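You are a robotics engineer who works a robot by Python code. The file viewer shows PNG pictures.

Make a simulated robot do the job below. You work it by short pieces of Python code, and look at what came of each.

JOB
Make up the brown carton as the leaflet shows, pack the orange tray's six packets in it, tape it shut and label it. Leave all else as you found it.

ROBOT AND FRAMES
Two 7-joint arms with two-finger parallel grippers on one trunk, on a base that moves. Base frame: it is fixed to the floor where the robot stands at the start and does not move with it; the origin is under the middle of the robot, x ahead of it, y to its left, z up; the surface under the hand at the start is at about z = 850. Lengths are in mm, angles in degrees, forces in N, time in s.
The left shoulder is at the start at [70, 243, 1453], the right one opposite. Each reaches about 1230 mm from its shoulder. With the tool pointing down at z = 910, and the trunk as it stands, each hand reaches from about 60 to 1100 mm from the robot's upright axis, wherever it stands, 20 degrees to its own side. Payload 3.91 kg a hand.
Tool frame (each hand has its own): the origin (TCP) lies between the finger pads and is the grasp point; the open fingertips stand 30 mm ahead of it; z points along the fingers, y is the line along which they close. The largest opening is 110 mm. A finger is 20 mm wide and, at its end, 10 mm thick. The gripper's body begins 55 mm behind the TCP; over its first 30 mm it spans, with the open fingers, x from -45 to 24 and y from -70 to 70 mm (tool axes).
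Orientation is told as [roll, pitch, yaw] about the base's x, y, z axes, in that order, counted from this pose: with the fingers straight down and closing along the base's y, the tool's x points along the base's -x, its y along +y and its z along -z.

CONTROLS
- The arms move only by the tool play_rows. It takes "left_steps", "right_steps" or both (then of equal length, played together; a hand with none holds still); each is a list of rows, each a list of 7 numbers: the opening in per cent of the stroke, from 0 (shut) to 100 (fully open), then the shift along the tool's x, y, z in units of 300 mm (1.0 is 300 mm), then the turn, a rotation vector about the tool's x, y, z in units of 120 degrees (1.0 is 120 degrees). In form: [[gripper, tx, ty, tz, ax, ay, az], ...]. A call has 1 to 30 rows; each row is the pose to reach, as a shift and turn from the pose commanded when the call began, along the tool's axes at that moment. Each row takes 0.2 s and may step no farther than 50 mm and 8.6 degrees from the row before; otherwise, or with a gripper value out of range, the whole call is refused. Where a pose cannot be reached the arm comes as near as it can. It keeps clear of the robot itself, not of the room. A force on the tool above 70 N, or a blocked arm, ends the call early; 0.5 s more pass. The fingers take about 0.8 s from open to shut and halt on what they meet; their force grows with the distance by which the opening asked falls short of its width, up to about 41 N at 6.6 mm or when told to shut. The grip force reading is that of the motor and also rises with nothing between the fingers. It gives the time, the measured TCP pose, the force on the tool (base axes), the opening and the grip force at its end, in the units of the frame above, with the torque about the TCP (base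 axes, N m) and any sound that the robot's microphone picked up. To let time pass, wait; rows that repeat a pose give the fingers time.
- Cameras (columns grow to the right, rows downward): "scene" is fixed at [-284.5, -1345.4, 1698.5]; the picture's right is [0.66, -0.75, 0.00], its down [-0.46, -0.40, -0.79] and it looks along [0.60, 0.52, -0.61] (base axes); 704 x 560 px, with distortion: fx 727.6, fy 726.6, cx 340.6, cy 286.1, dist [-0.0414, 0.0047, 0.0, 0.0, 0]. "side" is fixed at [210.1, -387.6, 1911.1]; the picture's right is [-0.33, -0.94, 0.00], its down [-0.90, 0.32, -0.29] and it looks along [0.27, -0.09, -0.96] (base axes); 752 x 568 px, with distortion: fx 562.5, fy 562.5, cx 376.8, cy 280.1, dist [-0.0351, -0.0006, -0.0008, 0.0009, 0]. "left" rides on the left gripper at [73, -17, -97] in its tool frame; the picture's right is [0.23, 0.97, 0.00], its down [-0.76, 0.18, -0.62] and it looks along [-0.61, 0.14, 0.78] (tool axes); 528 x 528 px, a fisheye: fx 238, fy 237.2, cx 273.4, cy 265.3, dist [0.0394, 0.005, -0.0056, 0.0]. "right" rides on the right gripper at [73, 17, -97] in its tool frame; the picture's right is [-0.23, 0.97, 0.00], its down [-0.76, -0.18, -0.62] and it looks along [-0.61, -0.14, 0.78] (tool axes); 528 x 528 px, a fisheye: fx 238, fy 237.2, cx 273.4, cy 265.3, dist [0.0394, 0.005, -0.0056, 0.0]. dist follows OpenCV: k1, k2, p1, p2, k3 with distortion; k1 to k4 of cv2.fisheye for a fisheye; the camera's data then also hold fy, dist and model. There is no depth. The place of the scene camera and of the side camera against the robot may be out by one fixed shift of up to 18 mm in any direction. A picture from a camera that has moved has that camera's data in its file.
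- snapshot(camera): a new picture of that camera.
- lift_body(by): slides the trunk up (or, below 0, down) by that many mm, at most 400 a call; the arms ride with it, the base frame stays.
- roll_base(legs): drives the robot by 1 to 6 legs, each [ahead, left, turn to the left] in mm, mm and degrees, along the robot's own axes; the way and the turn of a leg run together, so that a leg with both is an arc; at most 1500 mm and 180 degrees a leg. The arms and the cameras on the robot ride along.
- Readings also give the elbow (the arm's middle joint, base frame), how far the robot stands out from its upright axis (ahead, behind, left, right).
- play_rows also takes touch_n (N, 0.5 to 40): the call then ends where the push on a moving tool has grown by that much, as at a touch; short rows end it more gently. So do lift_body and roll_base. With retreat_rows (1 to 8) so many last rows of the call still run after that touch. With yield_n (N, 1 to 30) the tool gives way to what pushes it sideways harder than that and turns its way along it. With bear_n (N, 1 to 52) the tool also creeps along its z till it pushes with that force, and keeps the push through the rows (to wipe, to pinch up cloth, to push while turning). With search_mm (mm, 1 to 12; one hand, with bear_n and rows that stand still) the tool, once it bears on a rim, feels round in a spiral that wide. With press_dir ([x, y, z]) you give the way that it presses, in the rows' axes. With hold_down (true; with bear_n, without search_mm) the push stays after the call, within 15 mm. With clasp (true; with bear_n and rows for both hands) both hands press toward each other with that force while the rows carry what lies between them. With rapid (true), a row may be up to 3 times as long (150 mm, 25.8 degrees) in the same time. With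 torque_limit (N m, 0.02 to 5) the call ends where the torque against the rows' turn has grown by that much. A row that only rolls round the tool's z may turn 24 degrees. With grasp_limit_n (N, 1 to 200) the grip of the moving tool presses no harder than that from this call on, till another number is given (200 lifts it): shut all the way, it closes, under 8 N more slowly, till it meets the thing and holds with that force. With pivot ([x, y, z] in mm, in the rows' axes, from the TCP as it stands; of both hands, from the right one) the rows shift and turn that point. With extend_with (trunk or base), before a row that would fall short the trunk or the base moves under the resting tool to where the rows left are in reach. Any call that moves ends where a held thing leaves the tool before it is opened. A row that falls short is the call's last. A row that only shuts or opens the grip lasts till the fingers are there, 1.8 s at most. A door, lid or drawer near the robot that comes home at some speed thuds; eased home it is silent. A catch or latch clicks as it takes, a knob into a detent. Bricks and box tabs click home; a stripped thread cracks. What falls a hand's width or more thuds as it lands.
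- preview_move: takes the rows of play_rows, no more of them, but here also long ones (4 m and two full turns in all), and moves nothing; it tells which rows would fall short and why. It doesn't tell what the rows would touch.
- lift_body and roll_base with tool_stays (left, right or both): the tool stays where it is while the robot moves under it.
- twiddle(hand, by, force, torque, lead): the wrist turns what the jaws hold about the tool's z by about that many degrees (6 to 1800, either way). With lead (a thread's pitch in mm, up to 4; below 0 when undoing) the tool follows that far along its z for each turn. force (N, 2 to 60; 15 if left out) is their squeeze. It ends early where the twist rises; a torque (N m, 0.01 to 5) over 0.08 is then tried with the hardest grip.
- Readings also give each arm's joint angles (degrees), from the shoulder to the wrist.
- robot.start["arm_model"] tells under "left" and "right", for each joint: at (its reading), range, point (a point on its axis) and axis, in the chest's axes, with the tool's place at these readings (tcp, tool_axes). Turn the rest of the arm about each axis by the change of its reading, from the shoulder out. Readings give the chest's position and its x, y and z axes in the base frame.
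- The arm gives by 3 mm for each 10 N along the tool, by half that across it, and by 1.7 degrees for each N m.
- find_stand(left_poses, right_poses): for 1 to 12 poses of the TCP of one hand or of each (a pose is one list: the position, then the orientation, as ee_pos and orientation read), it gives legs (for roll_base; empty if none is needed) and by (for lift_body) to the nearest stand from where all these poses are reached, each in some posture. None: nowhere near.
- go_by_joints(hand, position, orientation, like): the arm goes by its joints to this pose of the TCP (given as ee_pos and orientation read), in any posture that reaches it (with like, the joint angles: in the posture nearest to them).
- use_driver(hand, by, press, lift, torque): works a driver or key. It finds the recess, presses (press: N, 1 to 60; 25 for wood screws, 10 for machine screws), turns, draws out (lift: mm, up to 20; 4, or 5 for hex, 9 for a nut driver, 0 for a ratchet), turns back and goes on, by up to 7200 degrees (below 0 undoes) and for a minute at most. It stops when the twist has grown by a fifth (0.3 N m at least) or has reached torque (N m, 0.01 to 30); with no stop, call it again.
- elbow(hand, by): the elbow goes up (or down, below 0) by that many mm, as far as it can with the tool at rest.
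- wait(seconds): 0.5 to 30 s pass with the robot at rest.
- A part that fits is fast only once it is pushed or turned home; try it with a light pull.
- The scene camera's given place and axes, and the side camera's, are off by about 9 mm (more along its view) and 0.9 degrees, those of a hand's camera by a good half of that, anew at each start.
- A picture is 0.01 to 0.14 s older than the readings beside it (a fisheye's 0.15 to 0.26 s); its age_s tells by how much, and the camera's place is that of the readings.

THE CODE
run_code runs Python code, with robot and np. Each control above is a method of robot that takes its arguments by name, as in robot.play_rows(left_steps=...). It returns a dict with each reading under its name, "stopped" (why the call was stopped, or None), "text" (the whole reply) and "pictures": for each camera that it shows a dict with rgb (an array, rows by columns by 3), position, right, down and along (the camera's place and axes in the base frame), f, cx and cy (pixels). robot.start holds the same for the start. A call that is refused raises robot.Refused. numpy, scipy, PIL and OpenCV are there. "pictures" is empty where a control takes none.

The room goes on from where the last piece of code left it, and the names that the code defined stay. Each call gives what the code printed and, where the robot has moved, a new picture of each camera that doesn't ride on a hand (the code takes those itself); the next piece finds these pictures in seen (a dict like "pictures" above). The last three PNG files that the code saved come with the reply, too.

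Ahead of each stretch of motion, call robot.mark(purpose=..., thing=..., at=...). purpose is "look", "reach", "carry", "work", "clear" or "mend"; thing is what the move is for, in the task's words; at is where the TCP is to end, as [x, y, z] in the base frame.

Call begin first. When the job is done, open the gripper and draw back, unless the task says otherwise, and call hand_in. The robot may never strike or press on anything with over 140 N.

Request:
begin()

```text
The code runs in /workdir/runs/start0.
t: 0.0
left_ee_pos: [738.9, -43.9, 1024.5]
left_orientation: [0.0, 0.1, 0.1]
left_ft_force: [0.1, 0.0, -0.9]
left_moment: [0.02, 0.02, -0.02]
left_grip_width: 110.0
left_gripper_force: 0.1
left_joint angles: [73.2, 23.4, -93.4, 95.8, 73.1, -81.4, 74.1]
left_elbow: [561.2, 427.9, 1300.9]
right_ee_pos: [637.6, -661.2, 987.1]
right_orientation: [0.1, 0.2, 0.2]
right_ft_force: [-0.3, -1.6, 0.2]
right_moment: [0.0, 0.01, 0.01]
right_grip_width: 110.0
right_gripper_force: 0.0
right_joint angles: [6.9, 65.3, -14.0, 97.3, 64.6, -86.9, 12.3]
right_elbow: [132.4, -728.2, 1224.6]
trunk travel left (down, up): [-898.0, 42.0]
robot x, y, heading: [2.6, 2.4, 0.0]
stands out: [793.0, 270.0, 496.0, 823.0]
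chest position: [12.1, -5.4, 1451.9]
chest axes: [[1.0, 0.0, -0.0085], [0.0, 1.0, 0.0039], [0.0085, -0.0039, 1.0]]
at 0 s; pictures: scene, side
```

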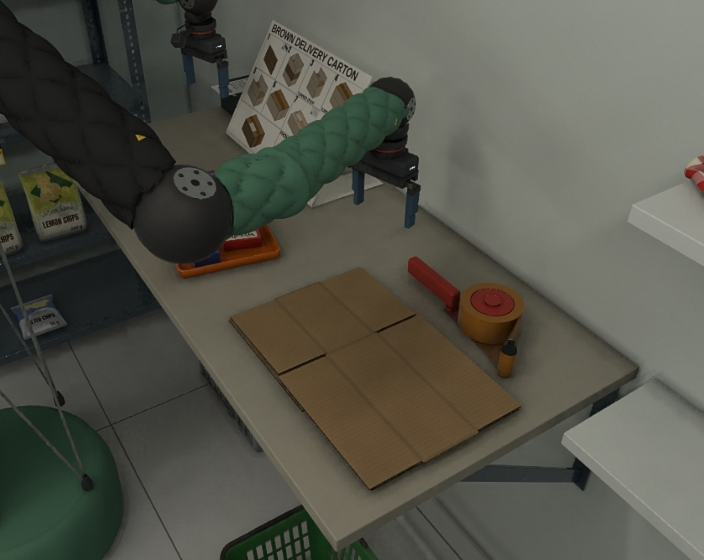

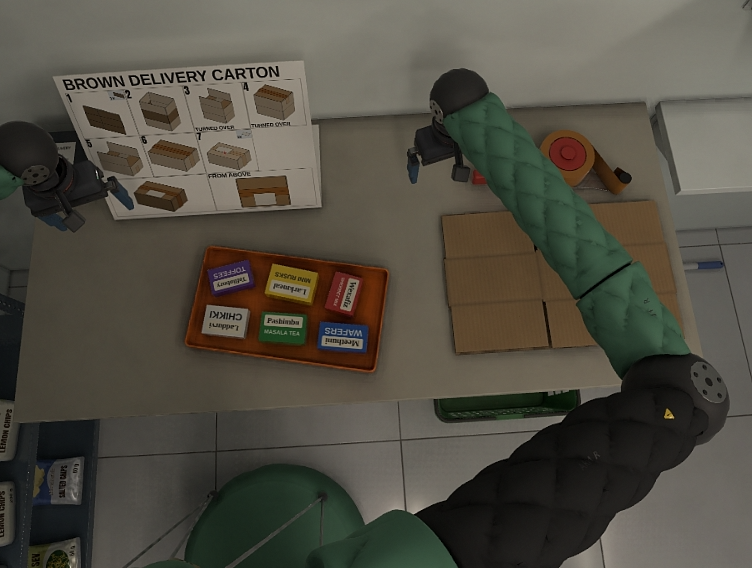

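```python
import numpy as np, cv2, json
from PIL import Image
print(robot.start.keys())
for k,v in robot.start.items():
    if k not in('pictures',): print(k, v)
P={}
for c in ['scene','side','left','right']:
    r=robot.snapshot(camera=c)
    p=r['pictures'][c]; P[c]=p
    print(c,{k:(v if k!='rgb' else v.shape) for k,v in p.items()})
    Image.fromarray(p['rgb']).save(f'{c}0.png')
im=Image.fromarray(P['side']['rgb']).crop((40,50,340,230)).resize((1500,900),Image.LANCZOS); im.save('leaf.png')
Image.fromarray(P['left']['rgb']).resize((1056,1056),Image.LANCZOS).save('l.png')
Image.fromarray(P['right']['rgb']).resize((1056,1056),Image.LANCZOS).save('r.png')
```

```text
dict_keys(['stopped', 'text', 't', 'left_ee_pos', 'left_orientation', 'left_ft_force', 'left_moment', 'left_grip_width', 'left_gripper_force', 'left_joint angles', 'left_elbow', 'right_ee_pos', 'right_orientation', 'right_ft_force', 'right_moment', 'right_grip_width', 'right_gripper_force', 'right_joint angles', 'right_elbow', 'trunk travel left (down, up)', 'robot x, y, heading', 'stands out', 'chest position', 'chest axes', 'pictures', 'arm_model'])
stopped None
text t: 0.0
left_ee_pos: [738.9, -43.9, 1024.5]
left_orientation: [0.0, 0.1, 0.1]
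left_ft_force: [0.1, 0.0, -0.9]
left_moment: [0.02, 0.02, -0.02]
left_grip_width: 110.0
left_gripper_force: 0.1
left_joint angles: [73.2, 23.4, -93.4, 95.8, 73.1, -81.4, 74.1]
left_elbow: [561.2, 427.9, 1300.9]
right_ee_pos: [637.6, -661.2, 987.1]
right_orientation: [0.1, 0.2, 0.2]
right_ft_force: [-0.3, -1.6, 0.2]
right_moment: [0.0, 0.01, 0.01]
right_grip_width: 110.0
right_gripper_force: 0.0
right_joint angles: [6.9, 65.3, -14.0, 97.3, 64.6, -86.9, 12.3]
right_elbow: [132.4, -728.2, 1224.6]
trunk travel left (down, up): [-898.0, 42.0]
robot x, y, heading: [2.6, 2.4, 0.0]
stands out: [793.0, 270.0, 496.0, 823.0]
chest position: [12.1, -5.4, 1451.9]
chest axes: [[1.0, 0.0, -0.0085], [0.0, 1.0, 0.0039], [0.0085, -0.0039, 1.0]]
t 0.0
left_ee_pos [738.9, -43.9, 1024.5]
left_orientation [0.0, 0.1, 0.1]
left_ft_force [0.1, 0.0, -0.9]
left_moment [0.02, 0.02, -0.02]
left_grip_width 110.0
left_gripper_force 0.1
left_joint angles [73.2, 23.4, -93.4, 95.8, 73.1, -81.4, 74.1]
left_elbow [561.2, 427.9, 1300.9]
right_ee_pos [637.6, -661.2, 987.1]
right_orientation [0.1, 0.2, 0.2]
right_ft_force [-0.3, -1.6, 0.2]
right_moment [0.0, 0.01, 0.01]
right_grip_width 110.0
right_gripper_force 0.0
right_joint angles [6.9, 65.3, -14.0, 97.3, 64.6, -86.9, 12.3]
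right_elbow [132.4, -728.2, 1224.6]
trunk travel left (down, up) [-898.0, 42.0]
robot x, y, heading [2.6, 2.4, 0.0]
stands out [793.0, 270.0, 496.0, 823.0]
chest position [12.1, -5.4, 1451.9]
chest axes [[1.0, 0.0, -0.0085], [0.0, 1.0, 0.0039], [0.0085, -0.0039, 1.0]]
arm_model {'left': {'at': [73.22, 23.45, -93.42, 95.79, 73.15, -81.44, 74.12], 'range': [[-66.0, 170.0], [-23.0, 147.0], [-147.0, 147.0], [2.0, 144.0], [-164.0, 164.0], [-115.0, 115.0], [-172.0, 172.0]], 'point': [[57.7, 161.6, 0.6], [57.7, 248.2, 0.3], [200.5, 312.6, -41.7], [547.4, 428.8, -145.9], [625.1, 288.0, -178.1], [718.0, -35.1, -225.0], [718.9, -35.5, -279.9]], 'axis': [[0.0, -1.0, 0.0039], [0.2805, 0.0038, 0.9598], [-0.8806, -0.3969, 0.2589], [-0.3028, 0.0509, -0.9517], [-0.2739, 0.9518, 0.138], [-0.9614, -0.2747, -0.0135], [-0.016, 0.0068, 0.9998]], 'slides': [False, False, False, False, False, False, False], 'tcp': [721.1, -36.4, -414.9], 'tool_axes': [[-0.9999, -0.0011, -0.016], [-0.001, 1.0, -0.0068], [0.016, -0.0068, -0.9998]]}, 'right': {'at': [6.93, 65.33, -13.96, 97.25, 64.6, -86.95, 12.3], 'range': [[-66.0, 170.0], [-23.0, 147.0], [-147.0, 147.0], [2.0, 144.0], [-164.0, 164.0], [-115.0, 115.0], [-172.0, 172.0]], 'point': [[57.6, -150.2, 1.8], [57.6, -236.8, 2.2], [66.4, -384.5, -64.4], [123.5, -725.4, -223.2], [286.1, -724.2, -245.1], [617.3, -651.4, -258.7], [618.2, -651.8, -313.7]], 'axis': [[0.0, -1.0, 0.0039], [-0.9916, -0.0005, -0.1291], [0.0539, -0.9103, -0.4103], [0.1254, -0.4015, 0.9072], [0.9759, 0.2145, -0.04], [0.215, -0.9765, 0.011], [0.0154, -0.0078, -0.9999]], 'slides': [False, False, False, False, False, False, False], 'tcp': [620.3, -652.8, -448.6], 'tool_axes': [[-0.9999, -0.0022, -0.0153], [-0.0021, 1.0, -0.0079], [0.0154, -0.0078, -0.9999]]}}
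scene {'position': array([ -284.5, -1345.4,  1698.5]), 'right': array([ 0.6581, -0.753 ,  0.    ]), 'down': array([-0.4591, -0.4012, -0.7926]), 'along': array([ 0.5968,  0.5216, -0.6097]), 'f': 727.6, 'cx': 340.6, 'cy': 286.1, 'fy': 726.6, 'dist': array([-0.0414,  0.0047,  0.    ,  0.    ,  0.    ]), 'model': 'radial', 'age_s': 0.092, 'rgb': (560, 704, 3)}
side {'position': array([ 210.1, -387.6, 1911.1]), 'right': array([-0.3319, -0.9433,  0.    ]), 'down': array([-0.904 ,  0.3181, -0.2856]), 'along': array([ 0.2694, -0.0948, -0.9584]), 'f': 562.5, 'cx': 376.8, 'cy': 280.1, 'fy': 562.5, 'dist': array([-0.0351, -0.0006, -0.0008,  0.0009,  0.    ]), 'model': 'radial', 'age_s': 0.1, 'rgb': (568, 752, 3)}
left {'position': array([ 665.9,  -61.6, 1121.2]), 'right': array([-0.2286,  0.9735, -0.    ]), 'down': array([0.7617, 0.1788, 0.6228]), 'along': array([ 0.6064,  0.1423, -0.7823]), 'f': 238.0, 'cx': 273.4, 'cy': 265.3, 'fy': 237.2, 'dist': array([ 0.0394,  0.005 , -0.0056,  0.    ]), 'model': 'fisheye', 'age_s': 0.185, 'rgb': (528, 528, 3)}
right {'position': array([ 564., -643., 1085.]), 'right': array([ 0.2256,  0.9742, -0.0011]), 'down': array([ 0.7633, -0.1761,  0.6216]), 'along': array([ 0.6053, -0.1412, -0.7834]), 'f': 238.0, 'cx': 273.4, 'cy': 265.3, 'fy': 237.2, 'dist': array([ 0.0394,  0.005 , -0.0056,  0.    ]), 'model': 'fisheye', 'age_s': 0.216, 'rgb': (528, 528, 3)}
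at 0 s; pictures: leaf.png, l.png, r.png
```

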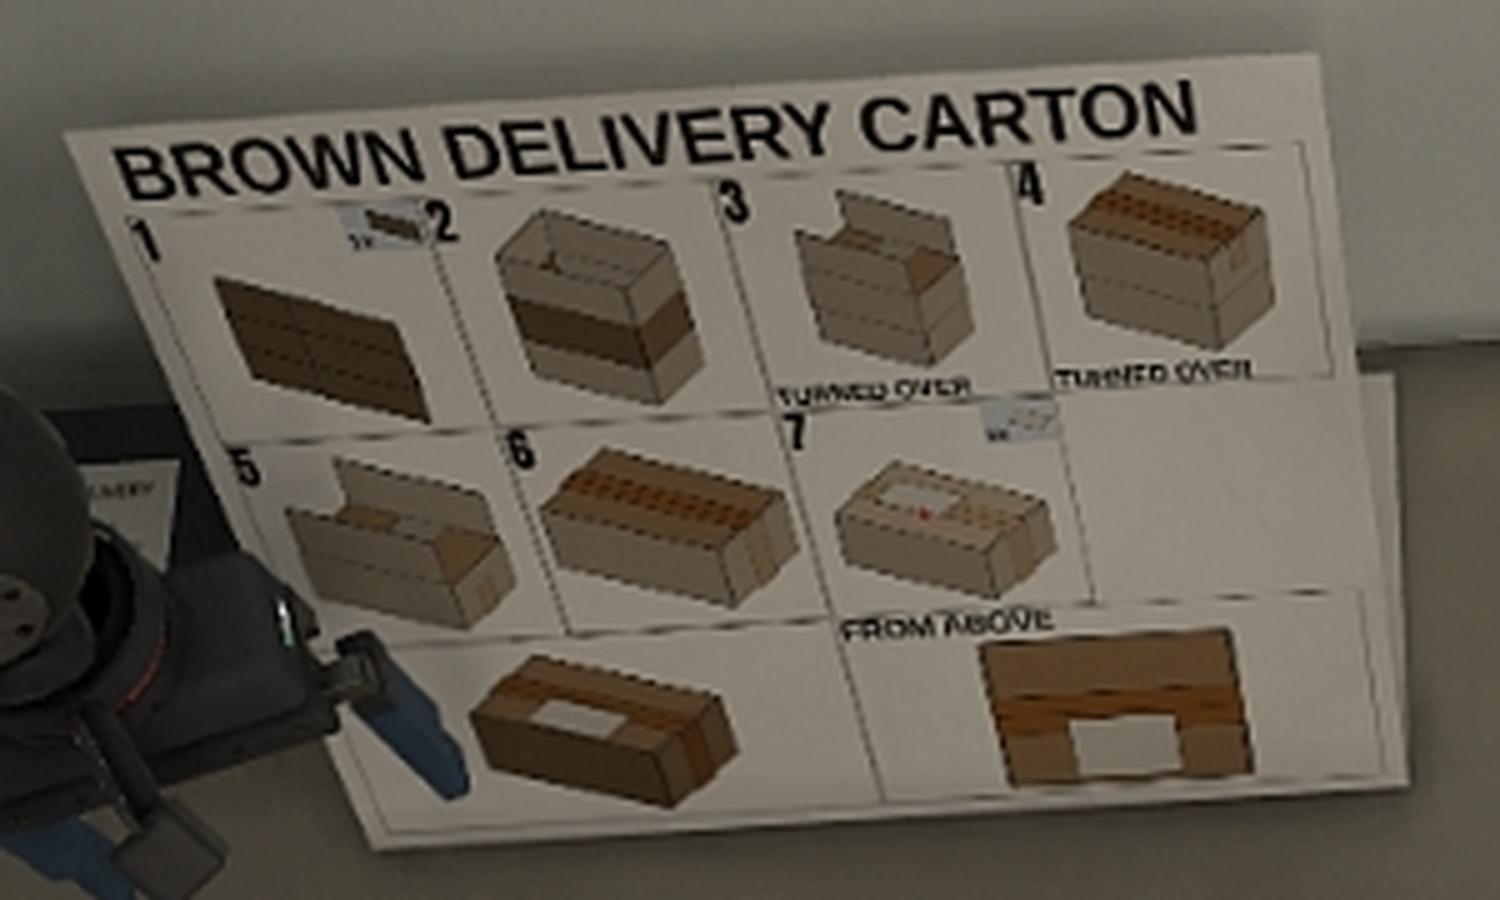

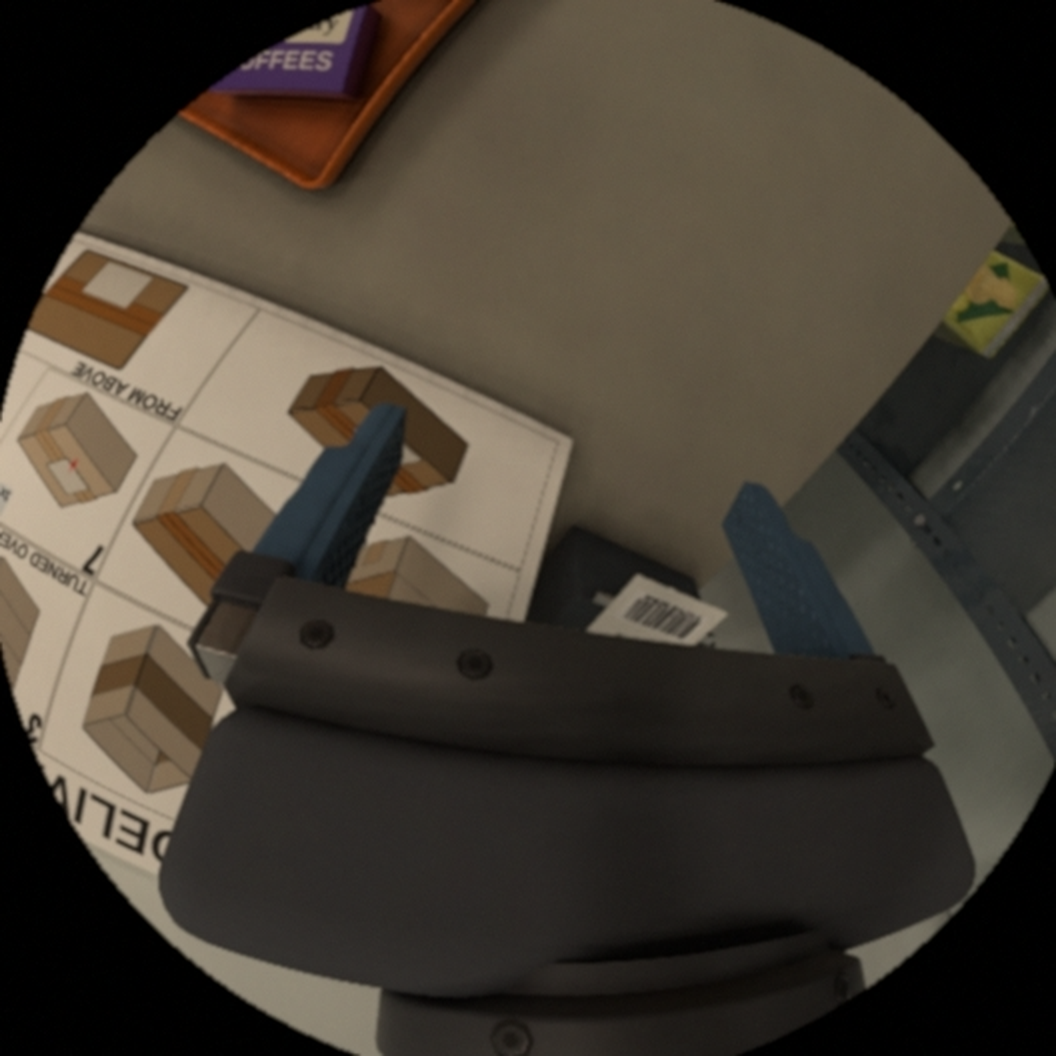

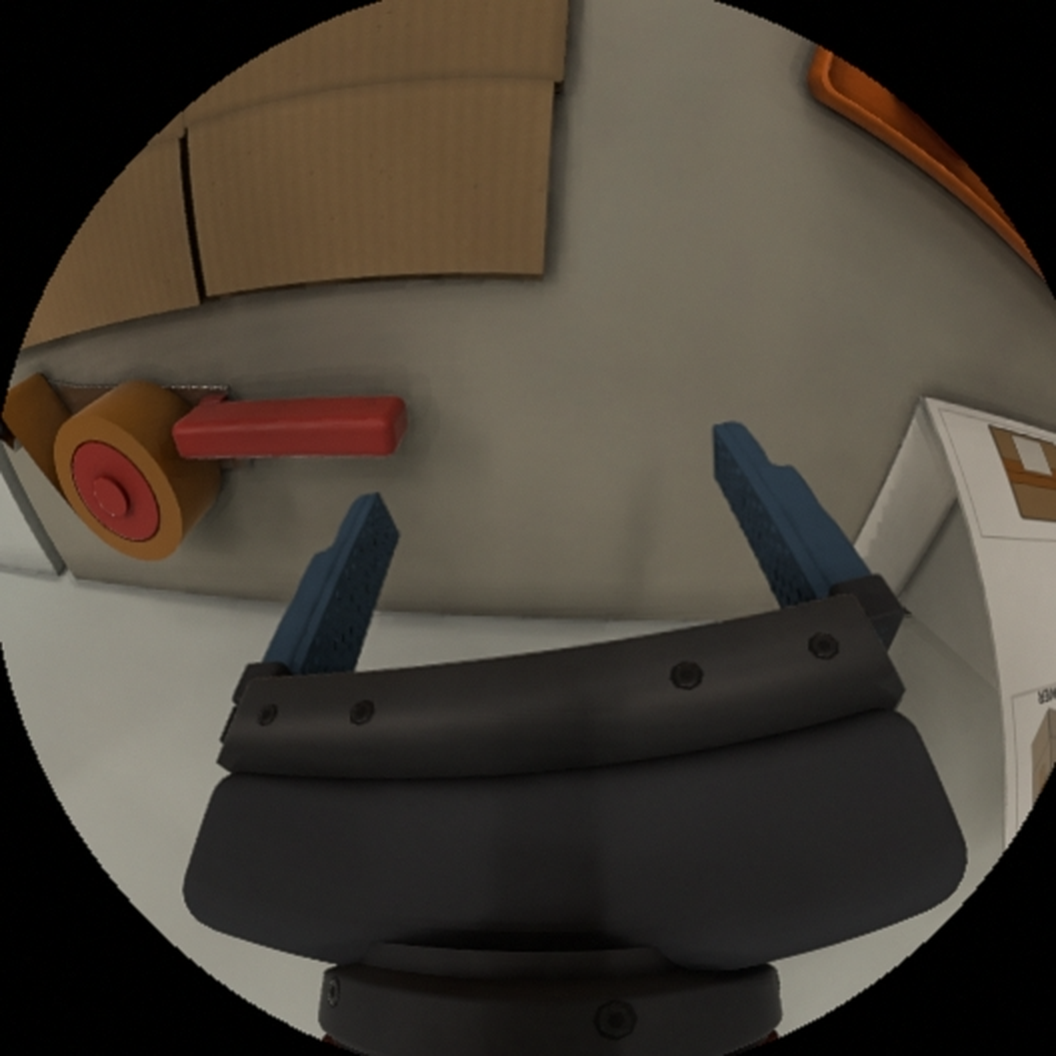

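```python
from scipy.spatial.transform import Rotation as Rot
def Kof(p): return np.array([[p['f'],0,p['cx']],[0,p['fy'],p['cy']],[0,0,1.]])
def ray(p,uv):
    uv=np.array(uv,float).reshape(-1,1,2)
    if p['model']=='fisheye': n=cv2.fisheye.undistortPoints(uv,Kof(p),np.array(p['dist'],float).reshape(4,1))
    else: n=cv2.undistortPoints(uv,Kof(p),np.array(p['dist'],float))
    n=n.reshape(-1,2)
    d=n[:,:1]*p['right']+n[:,1:]*p['down']+p['along']
    return d/np.linalg.norm(d,axis=1,keepdims=True)
def onz(p,uv,z):
    d=ray(p,uv); t=(z-p['position'][2])/d[:,2]
    return p['position']+d*t[:,None]
def proj(p,X):
    X=np.array(X,float).reshape(-1,3)-p['position']
    c=np.stack([X@p['right'],X@p['down'],X@p['along']],1)
    if p['model']=='fisheye':
        r=np.hypot(c[:,0],c[:,1]); th=np.arctan2(r,c[:,2]); k=p['dist']
        td=th*(1+k[0]*th**2+k[1]*th**4+k[2]*th**6+k[3]*th**8)
        s=td/np.maximum(r,1e-9)
        return np.stack([p['f']*c[:,0]*s+p['cx'],p['fy']*c[:,1]*s+p['cy']],1)
    uv,_=cv2.projectPoints(c.reshape(-1,1,3),np.zeros(3),np.zeros(3),Kof(p),np.array(p['dist'],float))
    return uv.reshape(-1,2)
def tri(obs):
    A=np.zeros((3,3));b=np.zeros(3);ds=[]
    for p,uv in obs:
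        d=ray(p,uv)[0];M=np.eye(3)-np.outer(d,d);A+=M;b+=M@p['position'];ds.append((M,p['position']))
    X=np.linalg.solve(A,b)
    return X,[round(float(np.linalg.norm(M@(X-o))),1) for M,o in ds]
def crop(p,box,s,name,gain=1.0,grid=0):
    a=p['rgb'] if isinstance(p,dict) else p
    a=np.clip(a.astype(float)*gain,0,255).astype(np.uint8)
    im=Image.fromarray(a).crop(box).resize((int((box[2]-box[0])*s),int((box[3]-box[1])*s)),Image.BICUBIC)
    if grid:
        from PIL import ImageDraw
        d=ImageDraw.Draw(im)
        for u in range((box[0]//grid+1)*grid,box[2],grid):
            x=(u+.5-box[0])*s; d.line([(x,0),(x,8)],fill=(255,255,0)); d.text((x+2,8),str(u),fill=(255,255,0))
        for v in range((box[1]//grid+1)*grid,box[3],grid):
            y=(v+.5-box[1])*s; d.line([(0,y),(8,y)],fill=(255,255,0)); d.text((10,y-4),str(v),fill=(255,255,0))
    im.save(name)
def avg(c,n=6):
    ps=[robot.snapshot(camera=c)['pictures'][c] for i in range(n)]
    p=dict(ps[-1]); p['rgb']=np.mean([q['rgb'] for q in ps],0).round().astype(np.uint8); return p
for c in P: P[c]=avg(c)
crop(P['scene'],(210,240,560,500),4,'a.png',1.5,20)
crop(P['scene'],(390,240,550,400),7,'b.png',1.5,20)
crop(P['side'],(420,100,720,370),4.5,'c.png',1.5,20)
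```

```text
at 0 s; pictures: a.png, b.png, c.png
```

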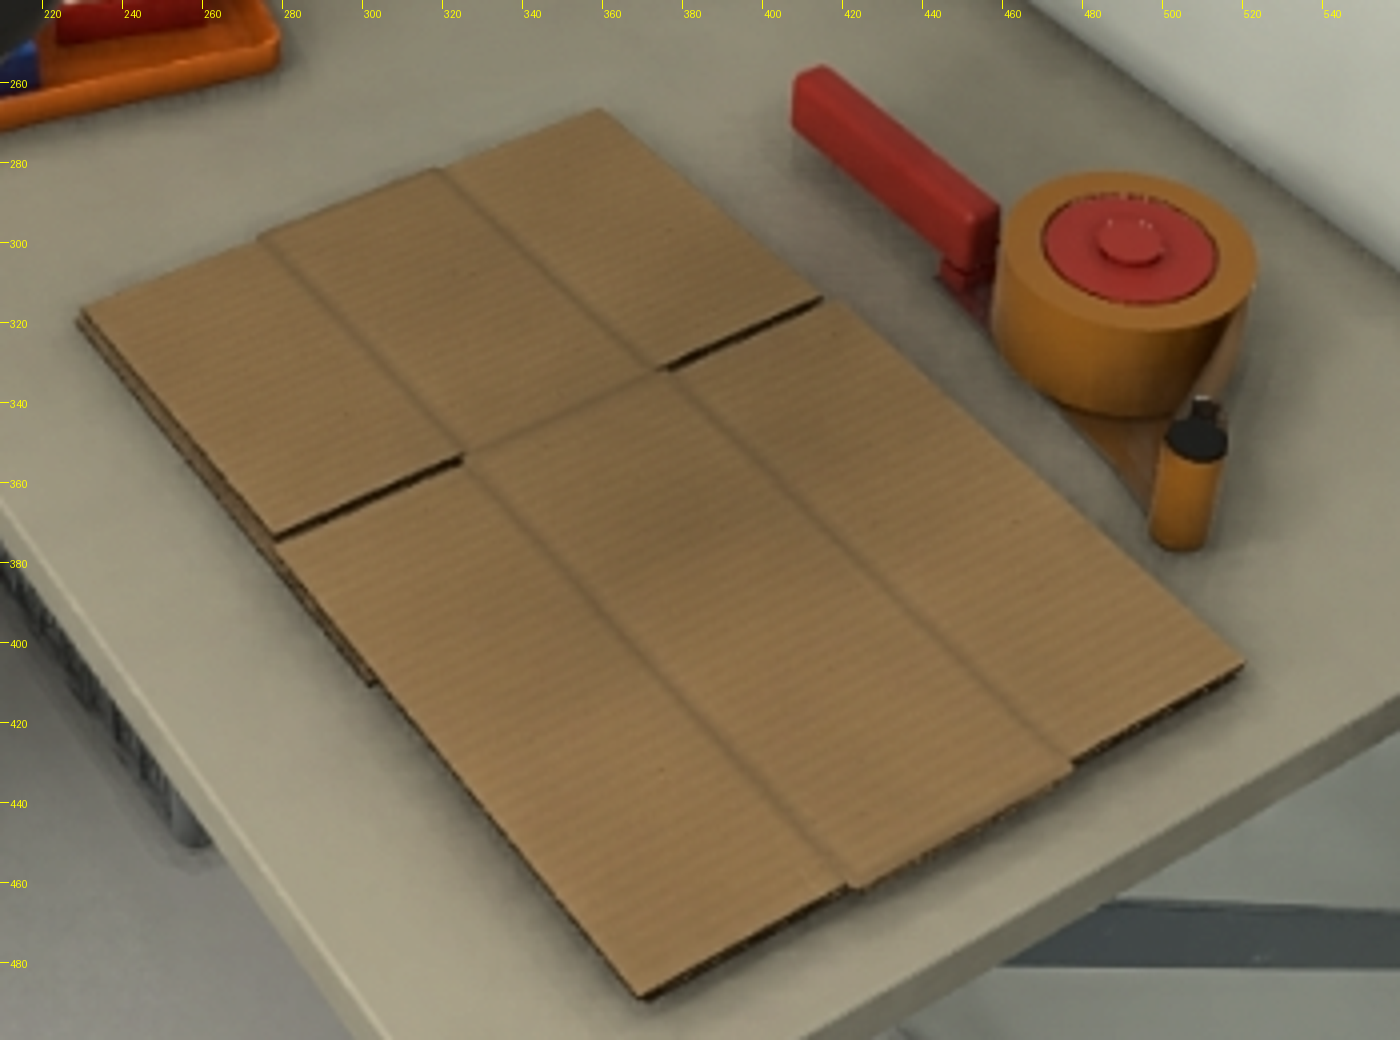

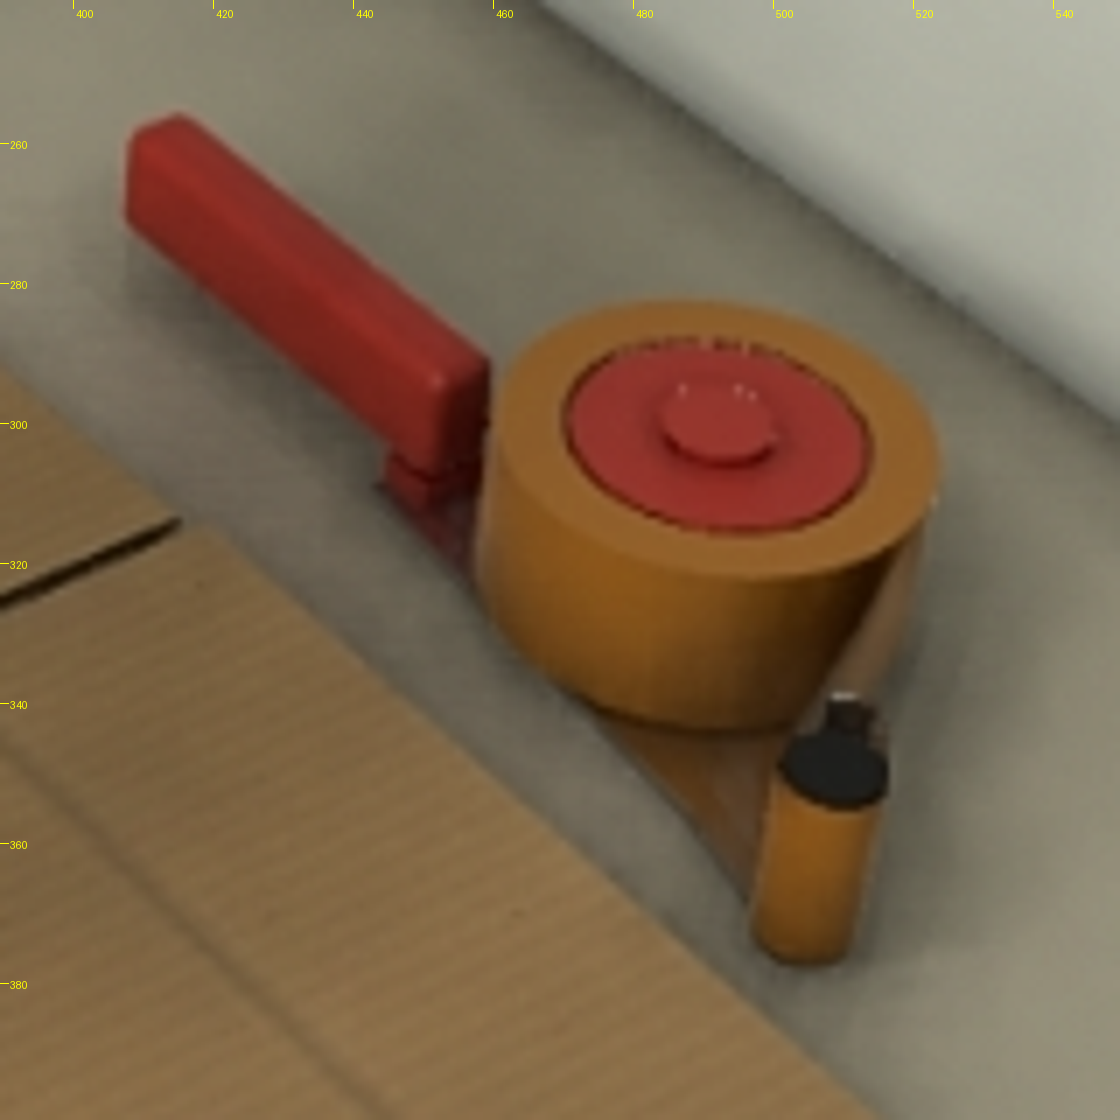

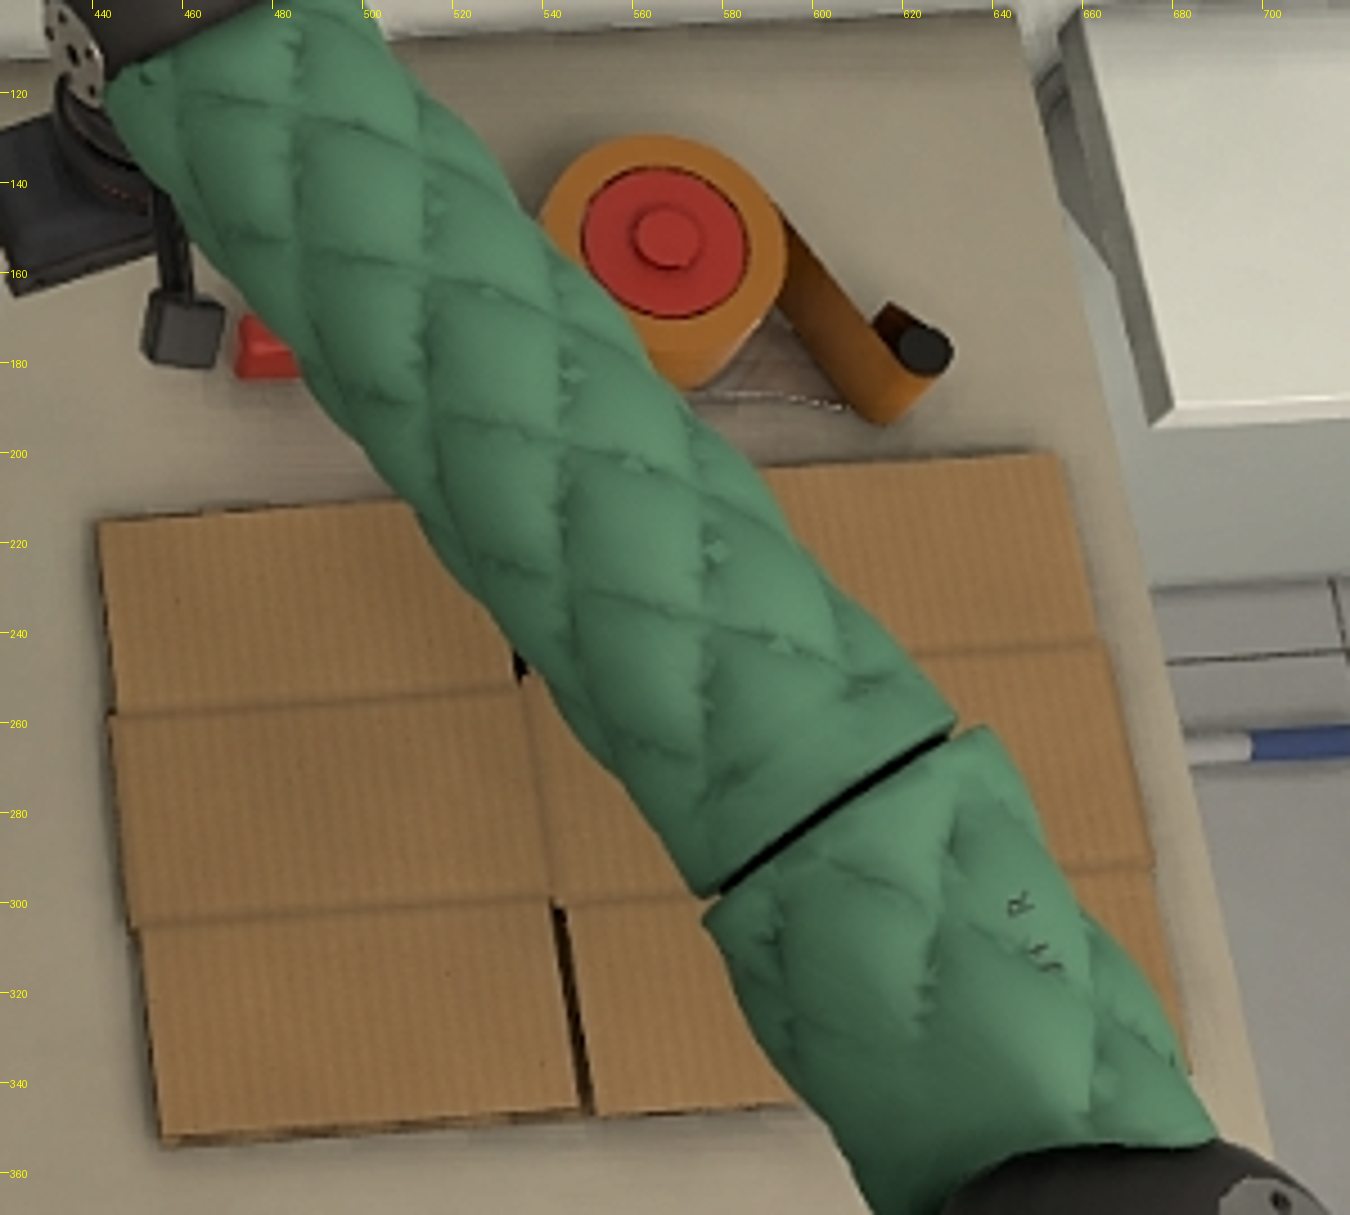

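```python
for c in P: P[c]=avg(c,12)
crop(P['scene'],(200,10,400,220),6,'a.png',1.4,20)
crop(P['side'],(0,50,340,250),4.5,'b.png',1.6,20)
crop(P['side'],(170,230,410,390),6,'c.png',1.6,20)
```

```text
at 0 s; pictures: a.png, b.png, c.png
```

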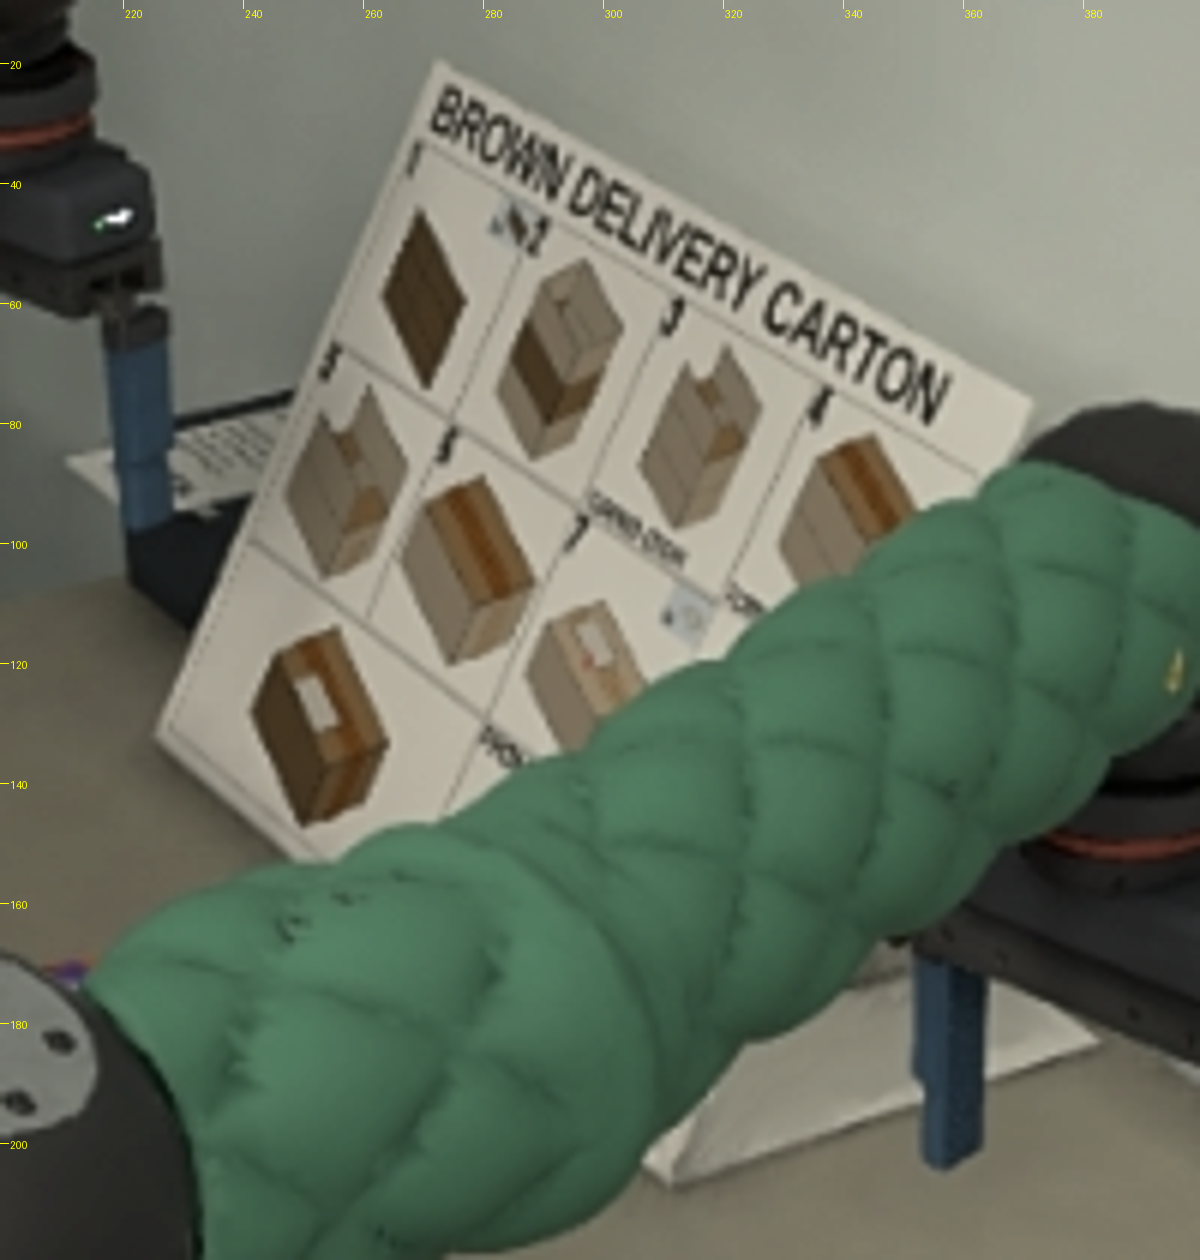

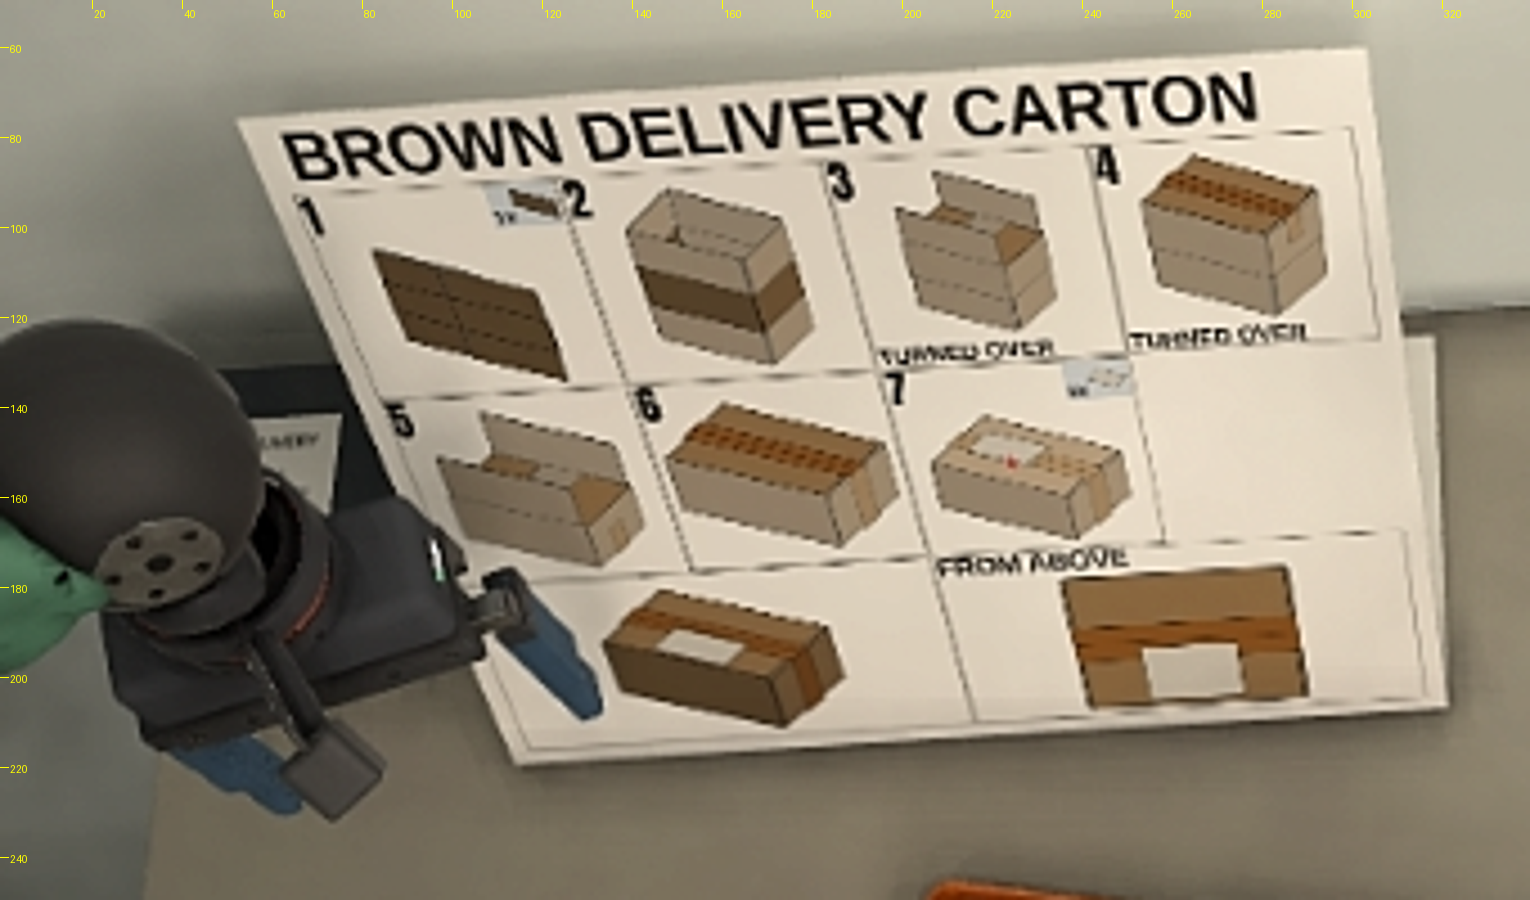

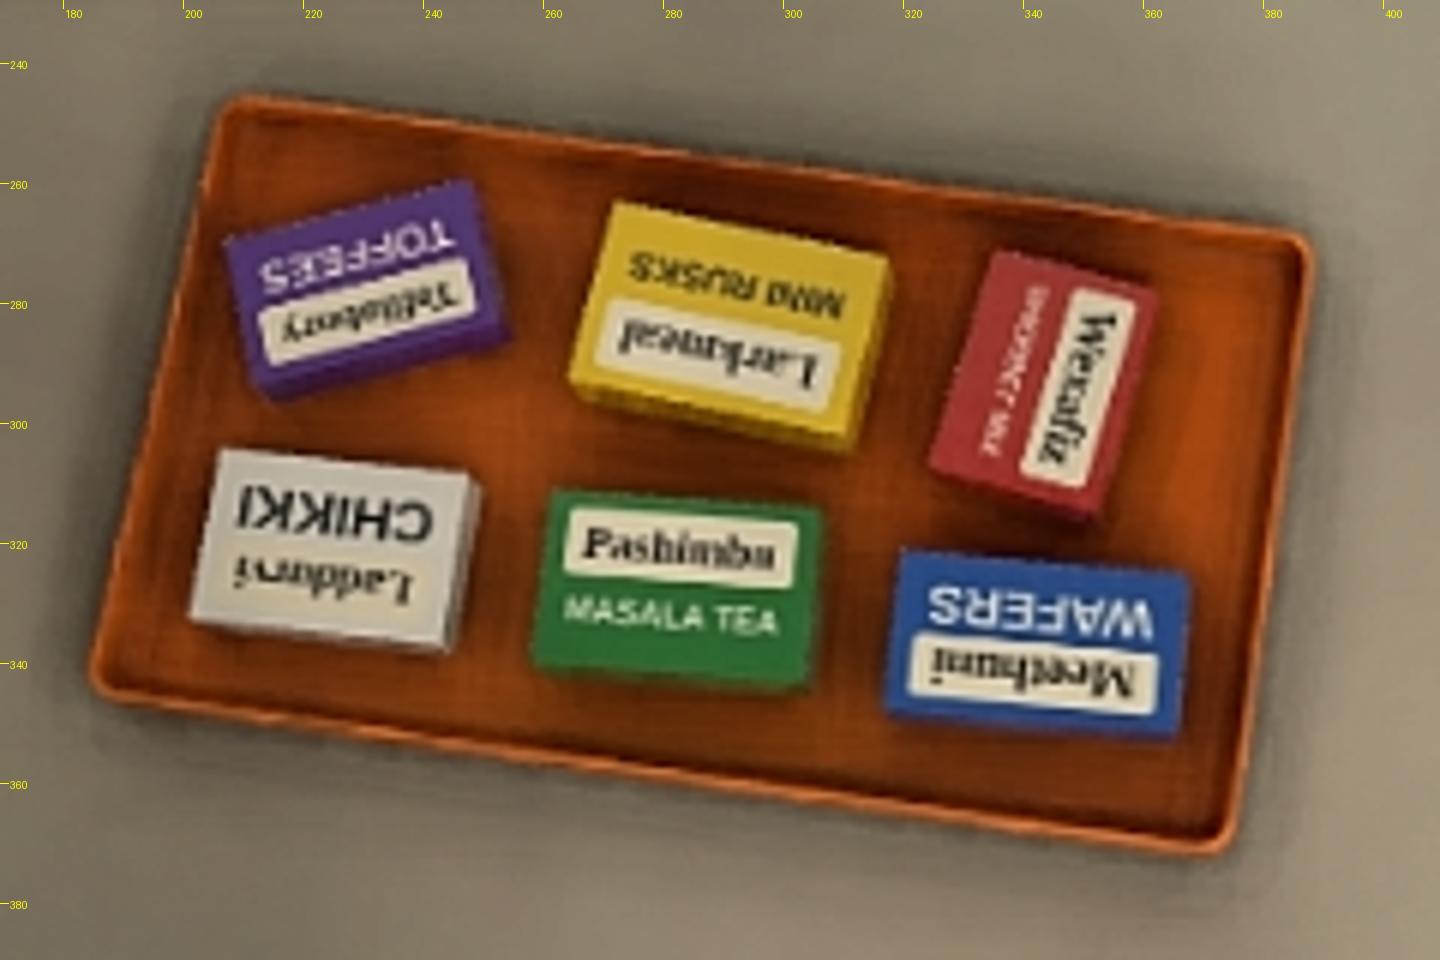

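```python
a=P['left']['rgb'][::-1,::-1]
crop(a,(220,70,528,420),4,'a.png',1.5)
crop(P['right'],(0,150,230,300),6,'b.png',1.5,20)
crop(P['left'],(250,230,420,340),8,'c.png',1.8,20)
```

```text
at 0 s; pictures: a.png, b.png, c.png
```

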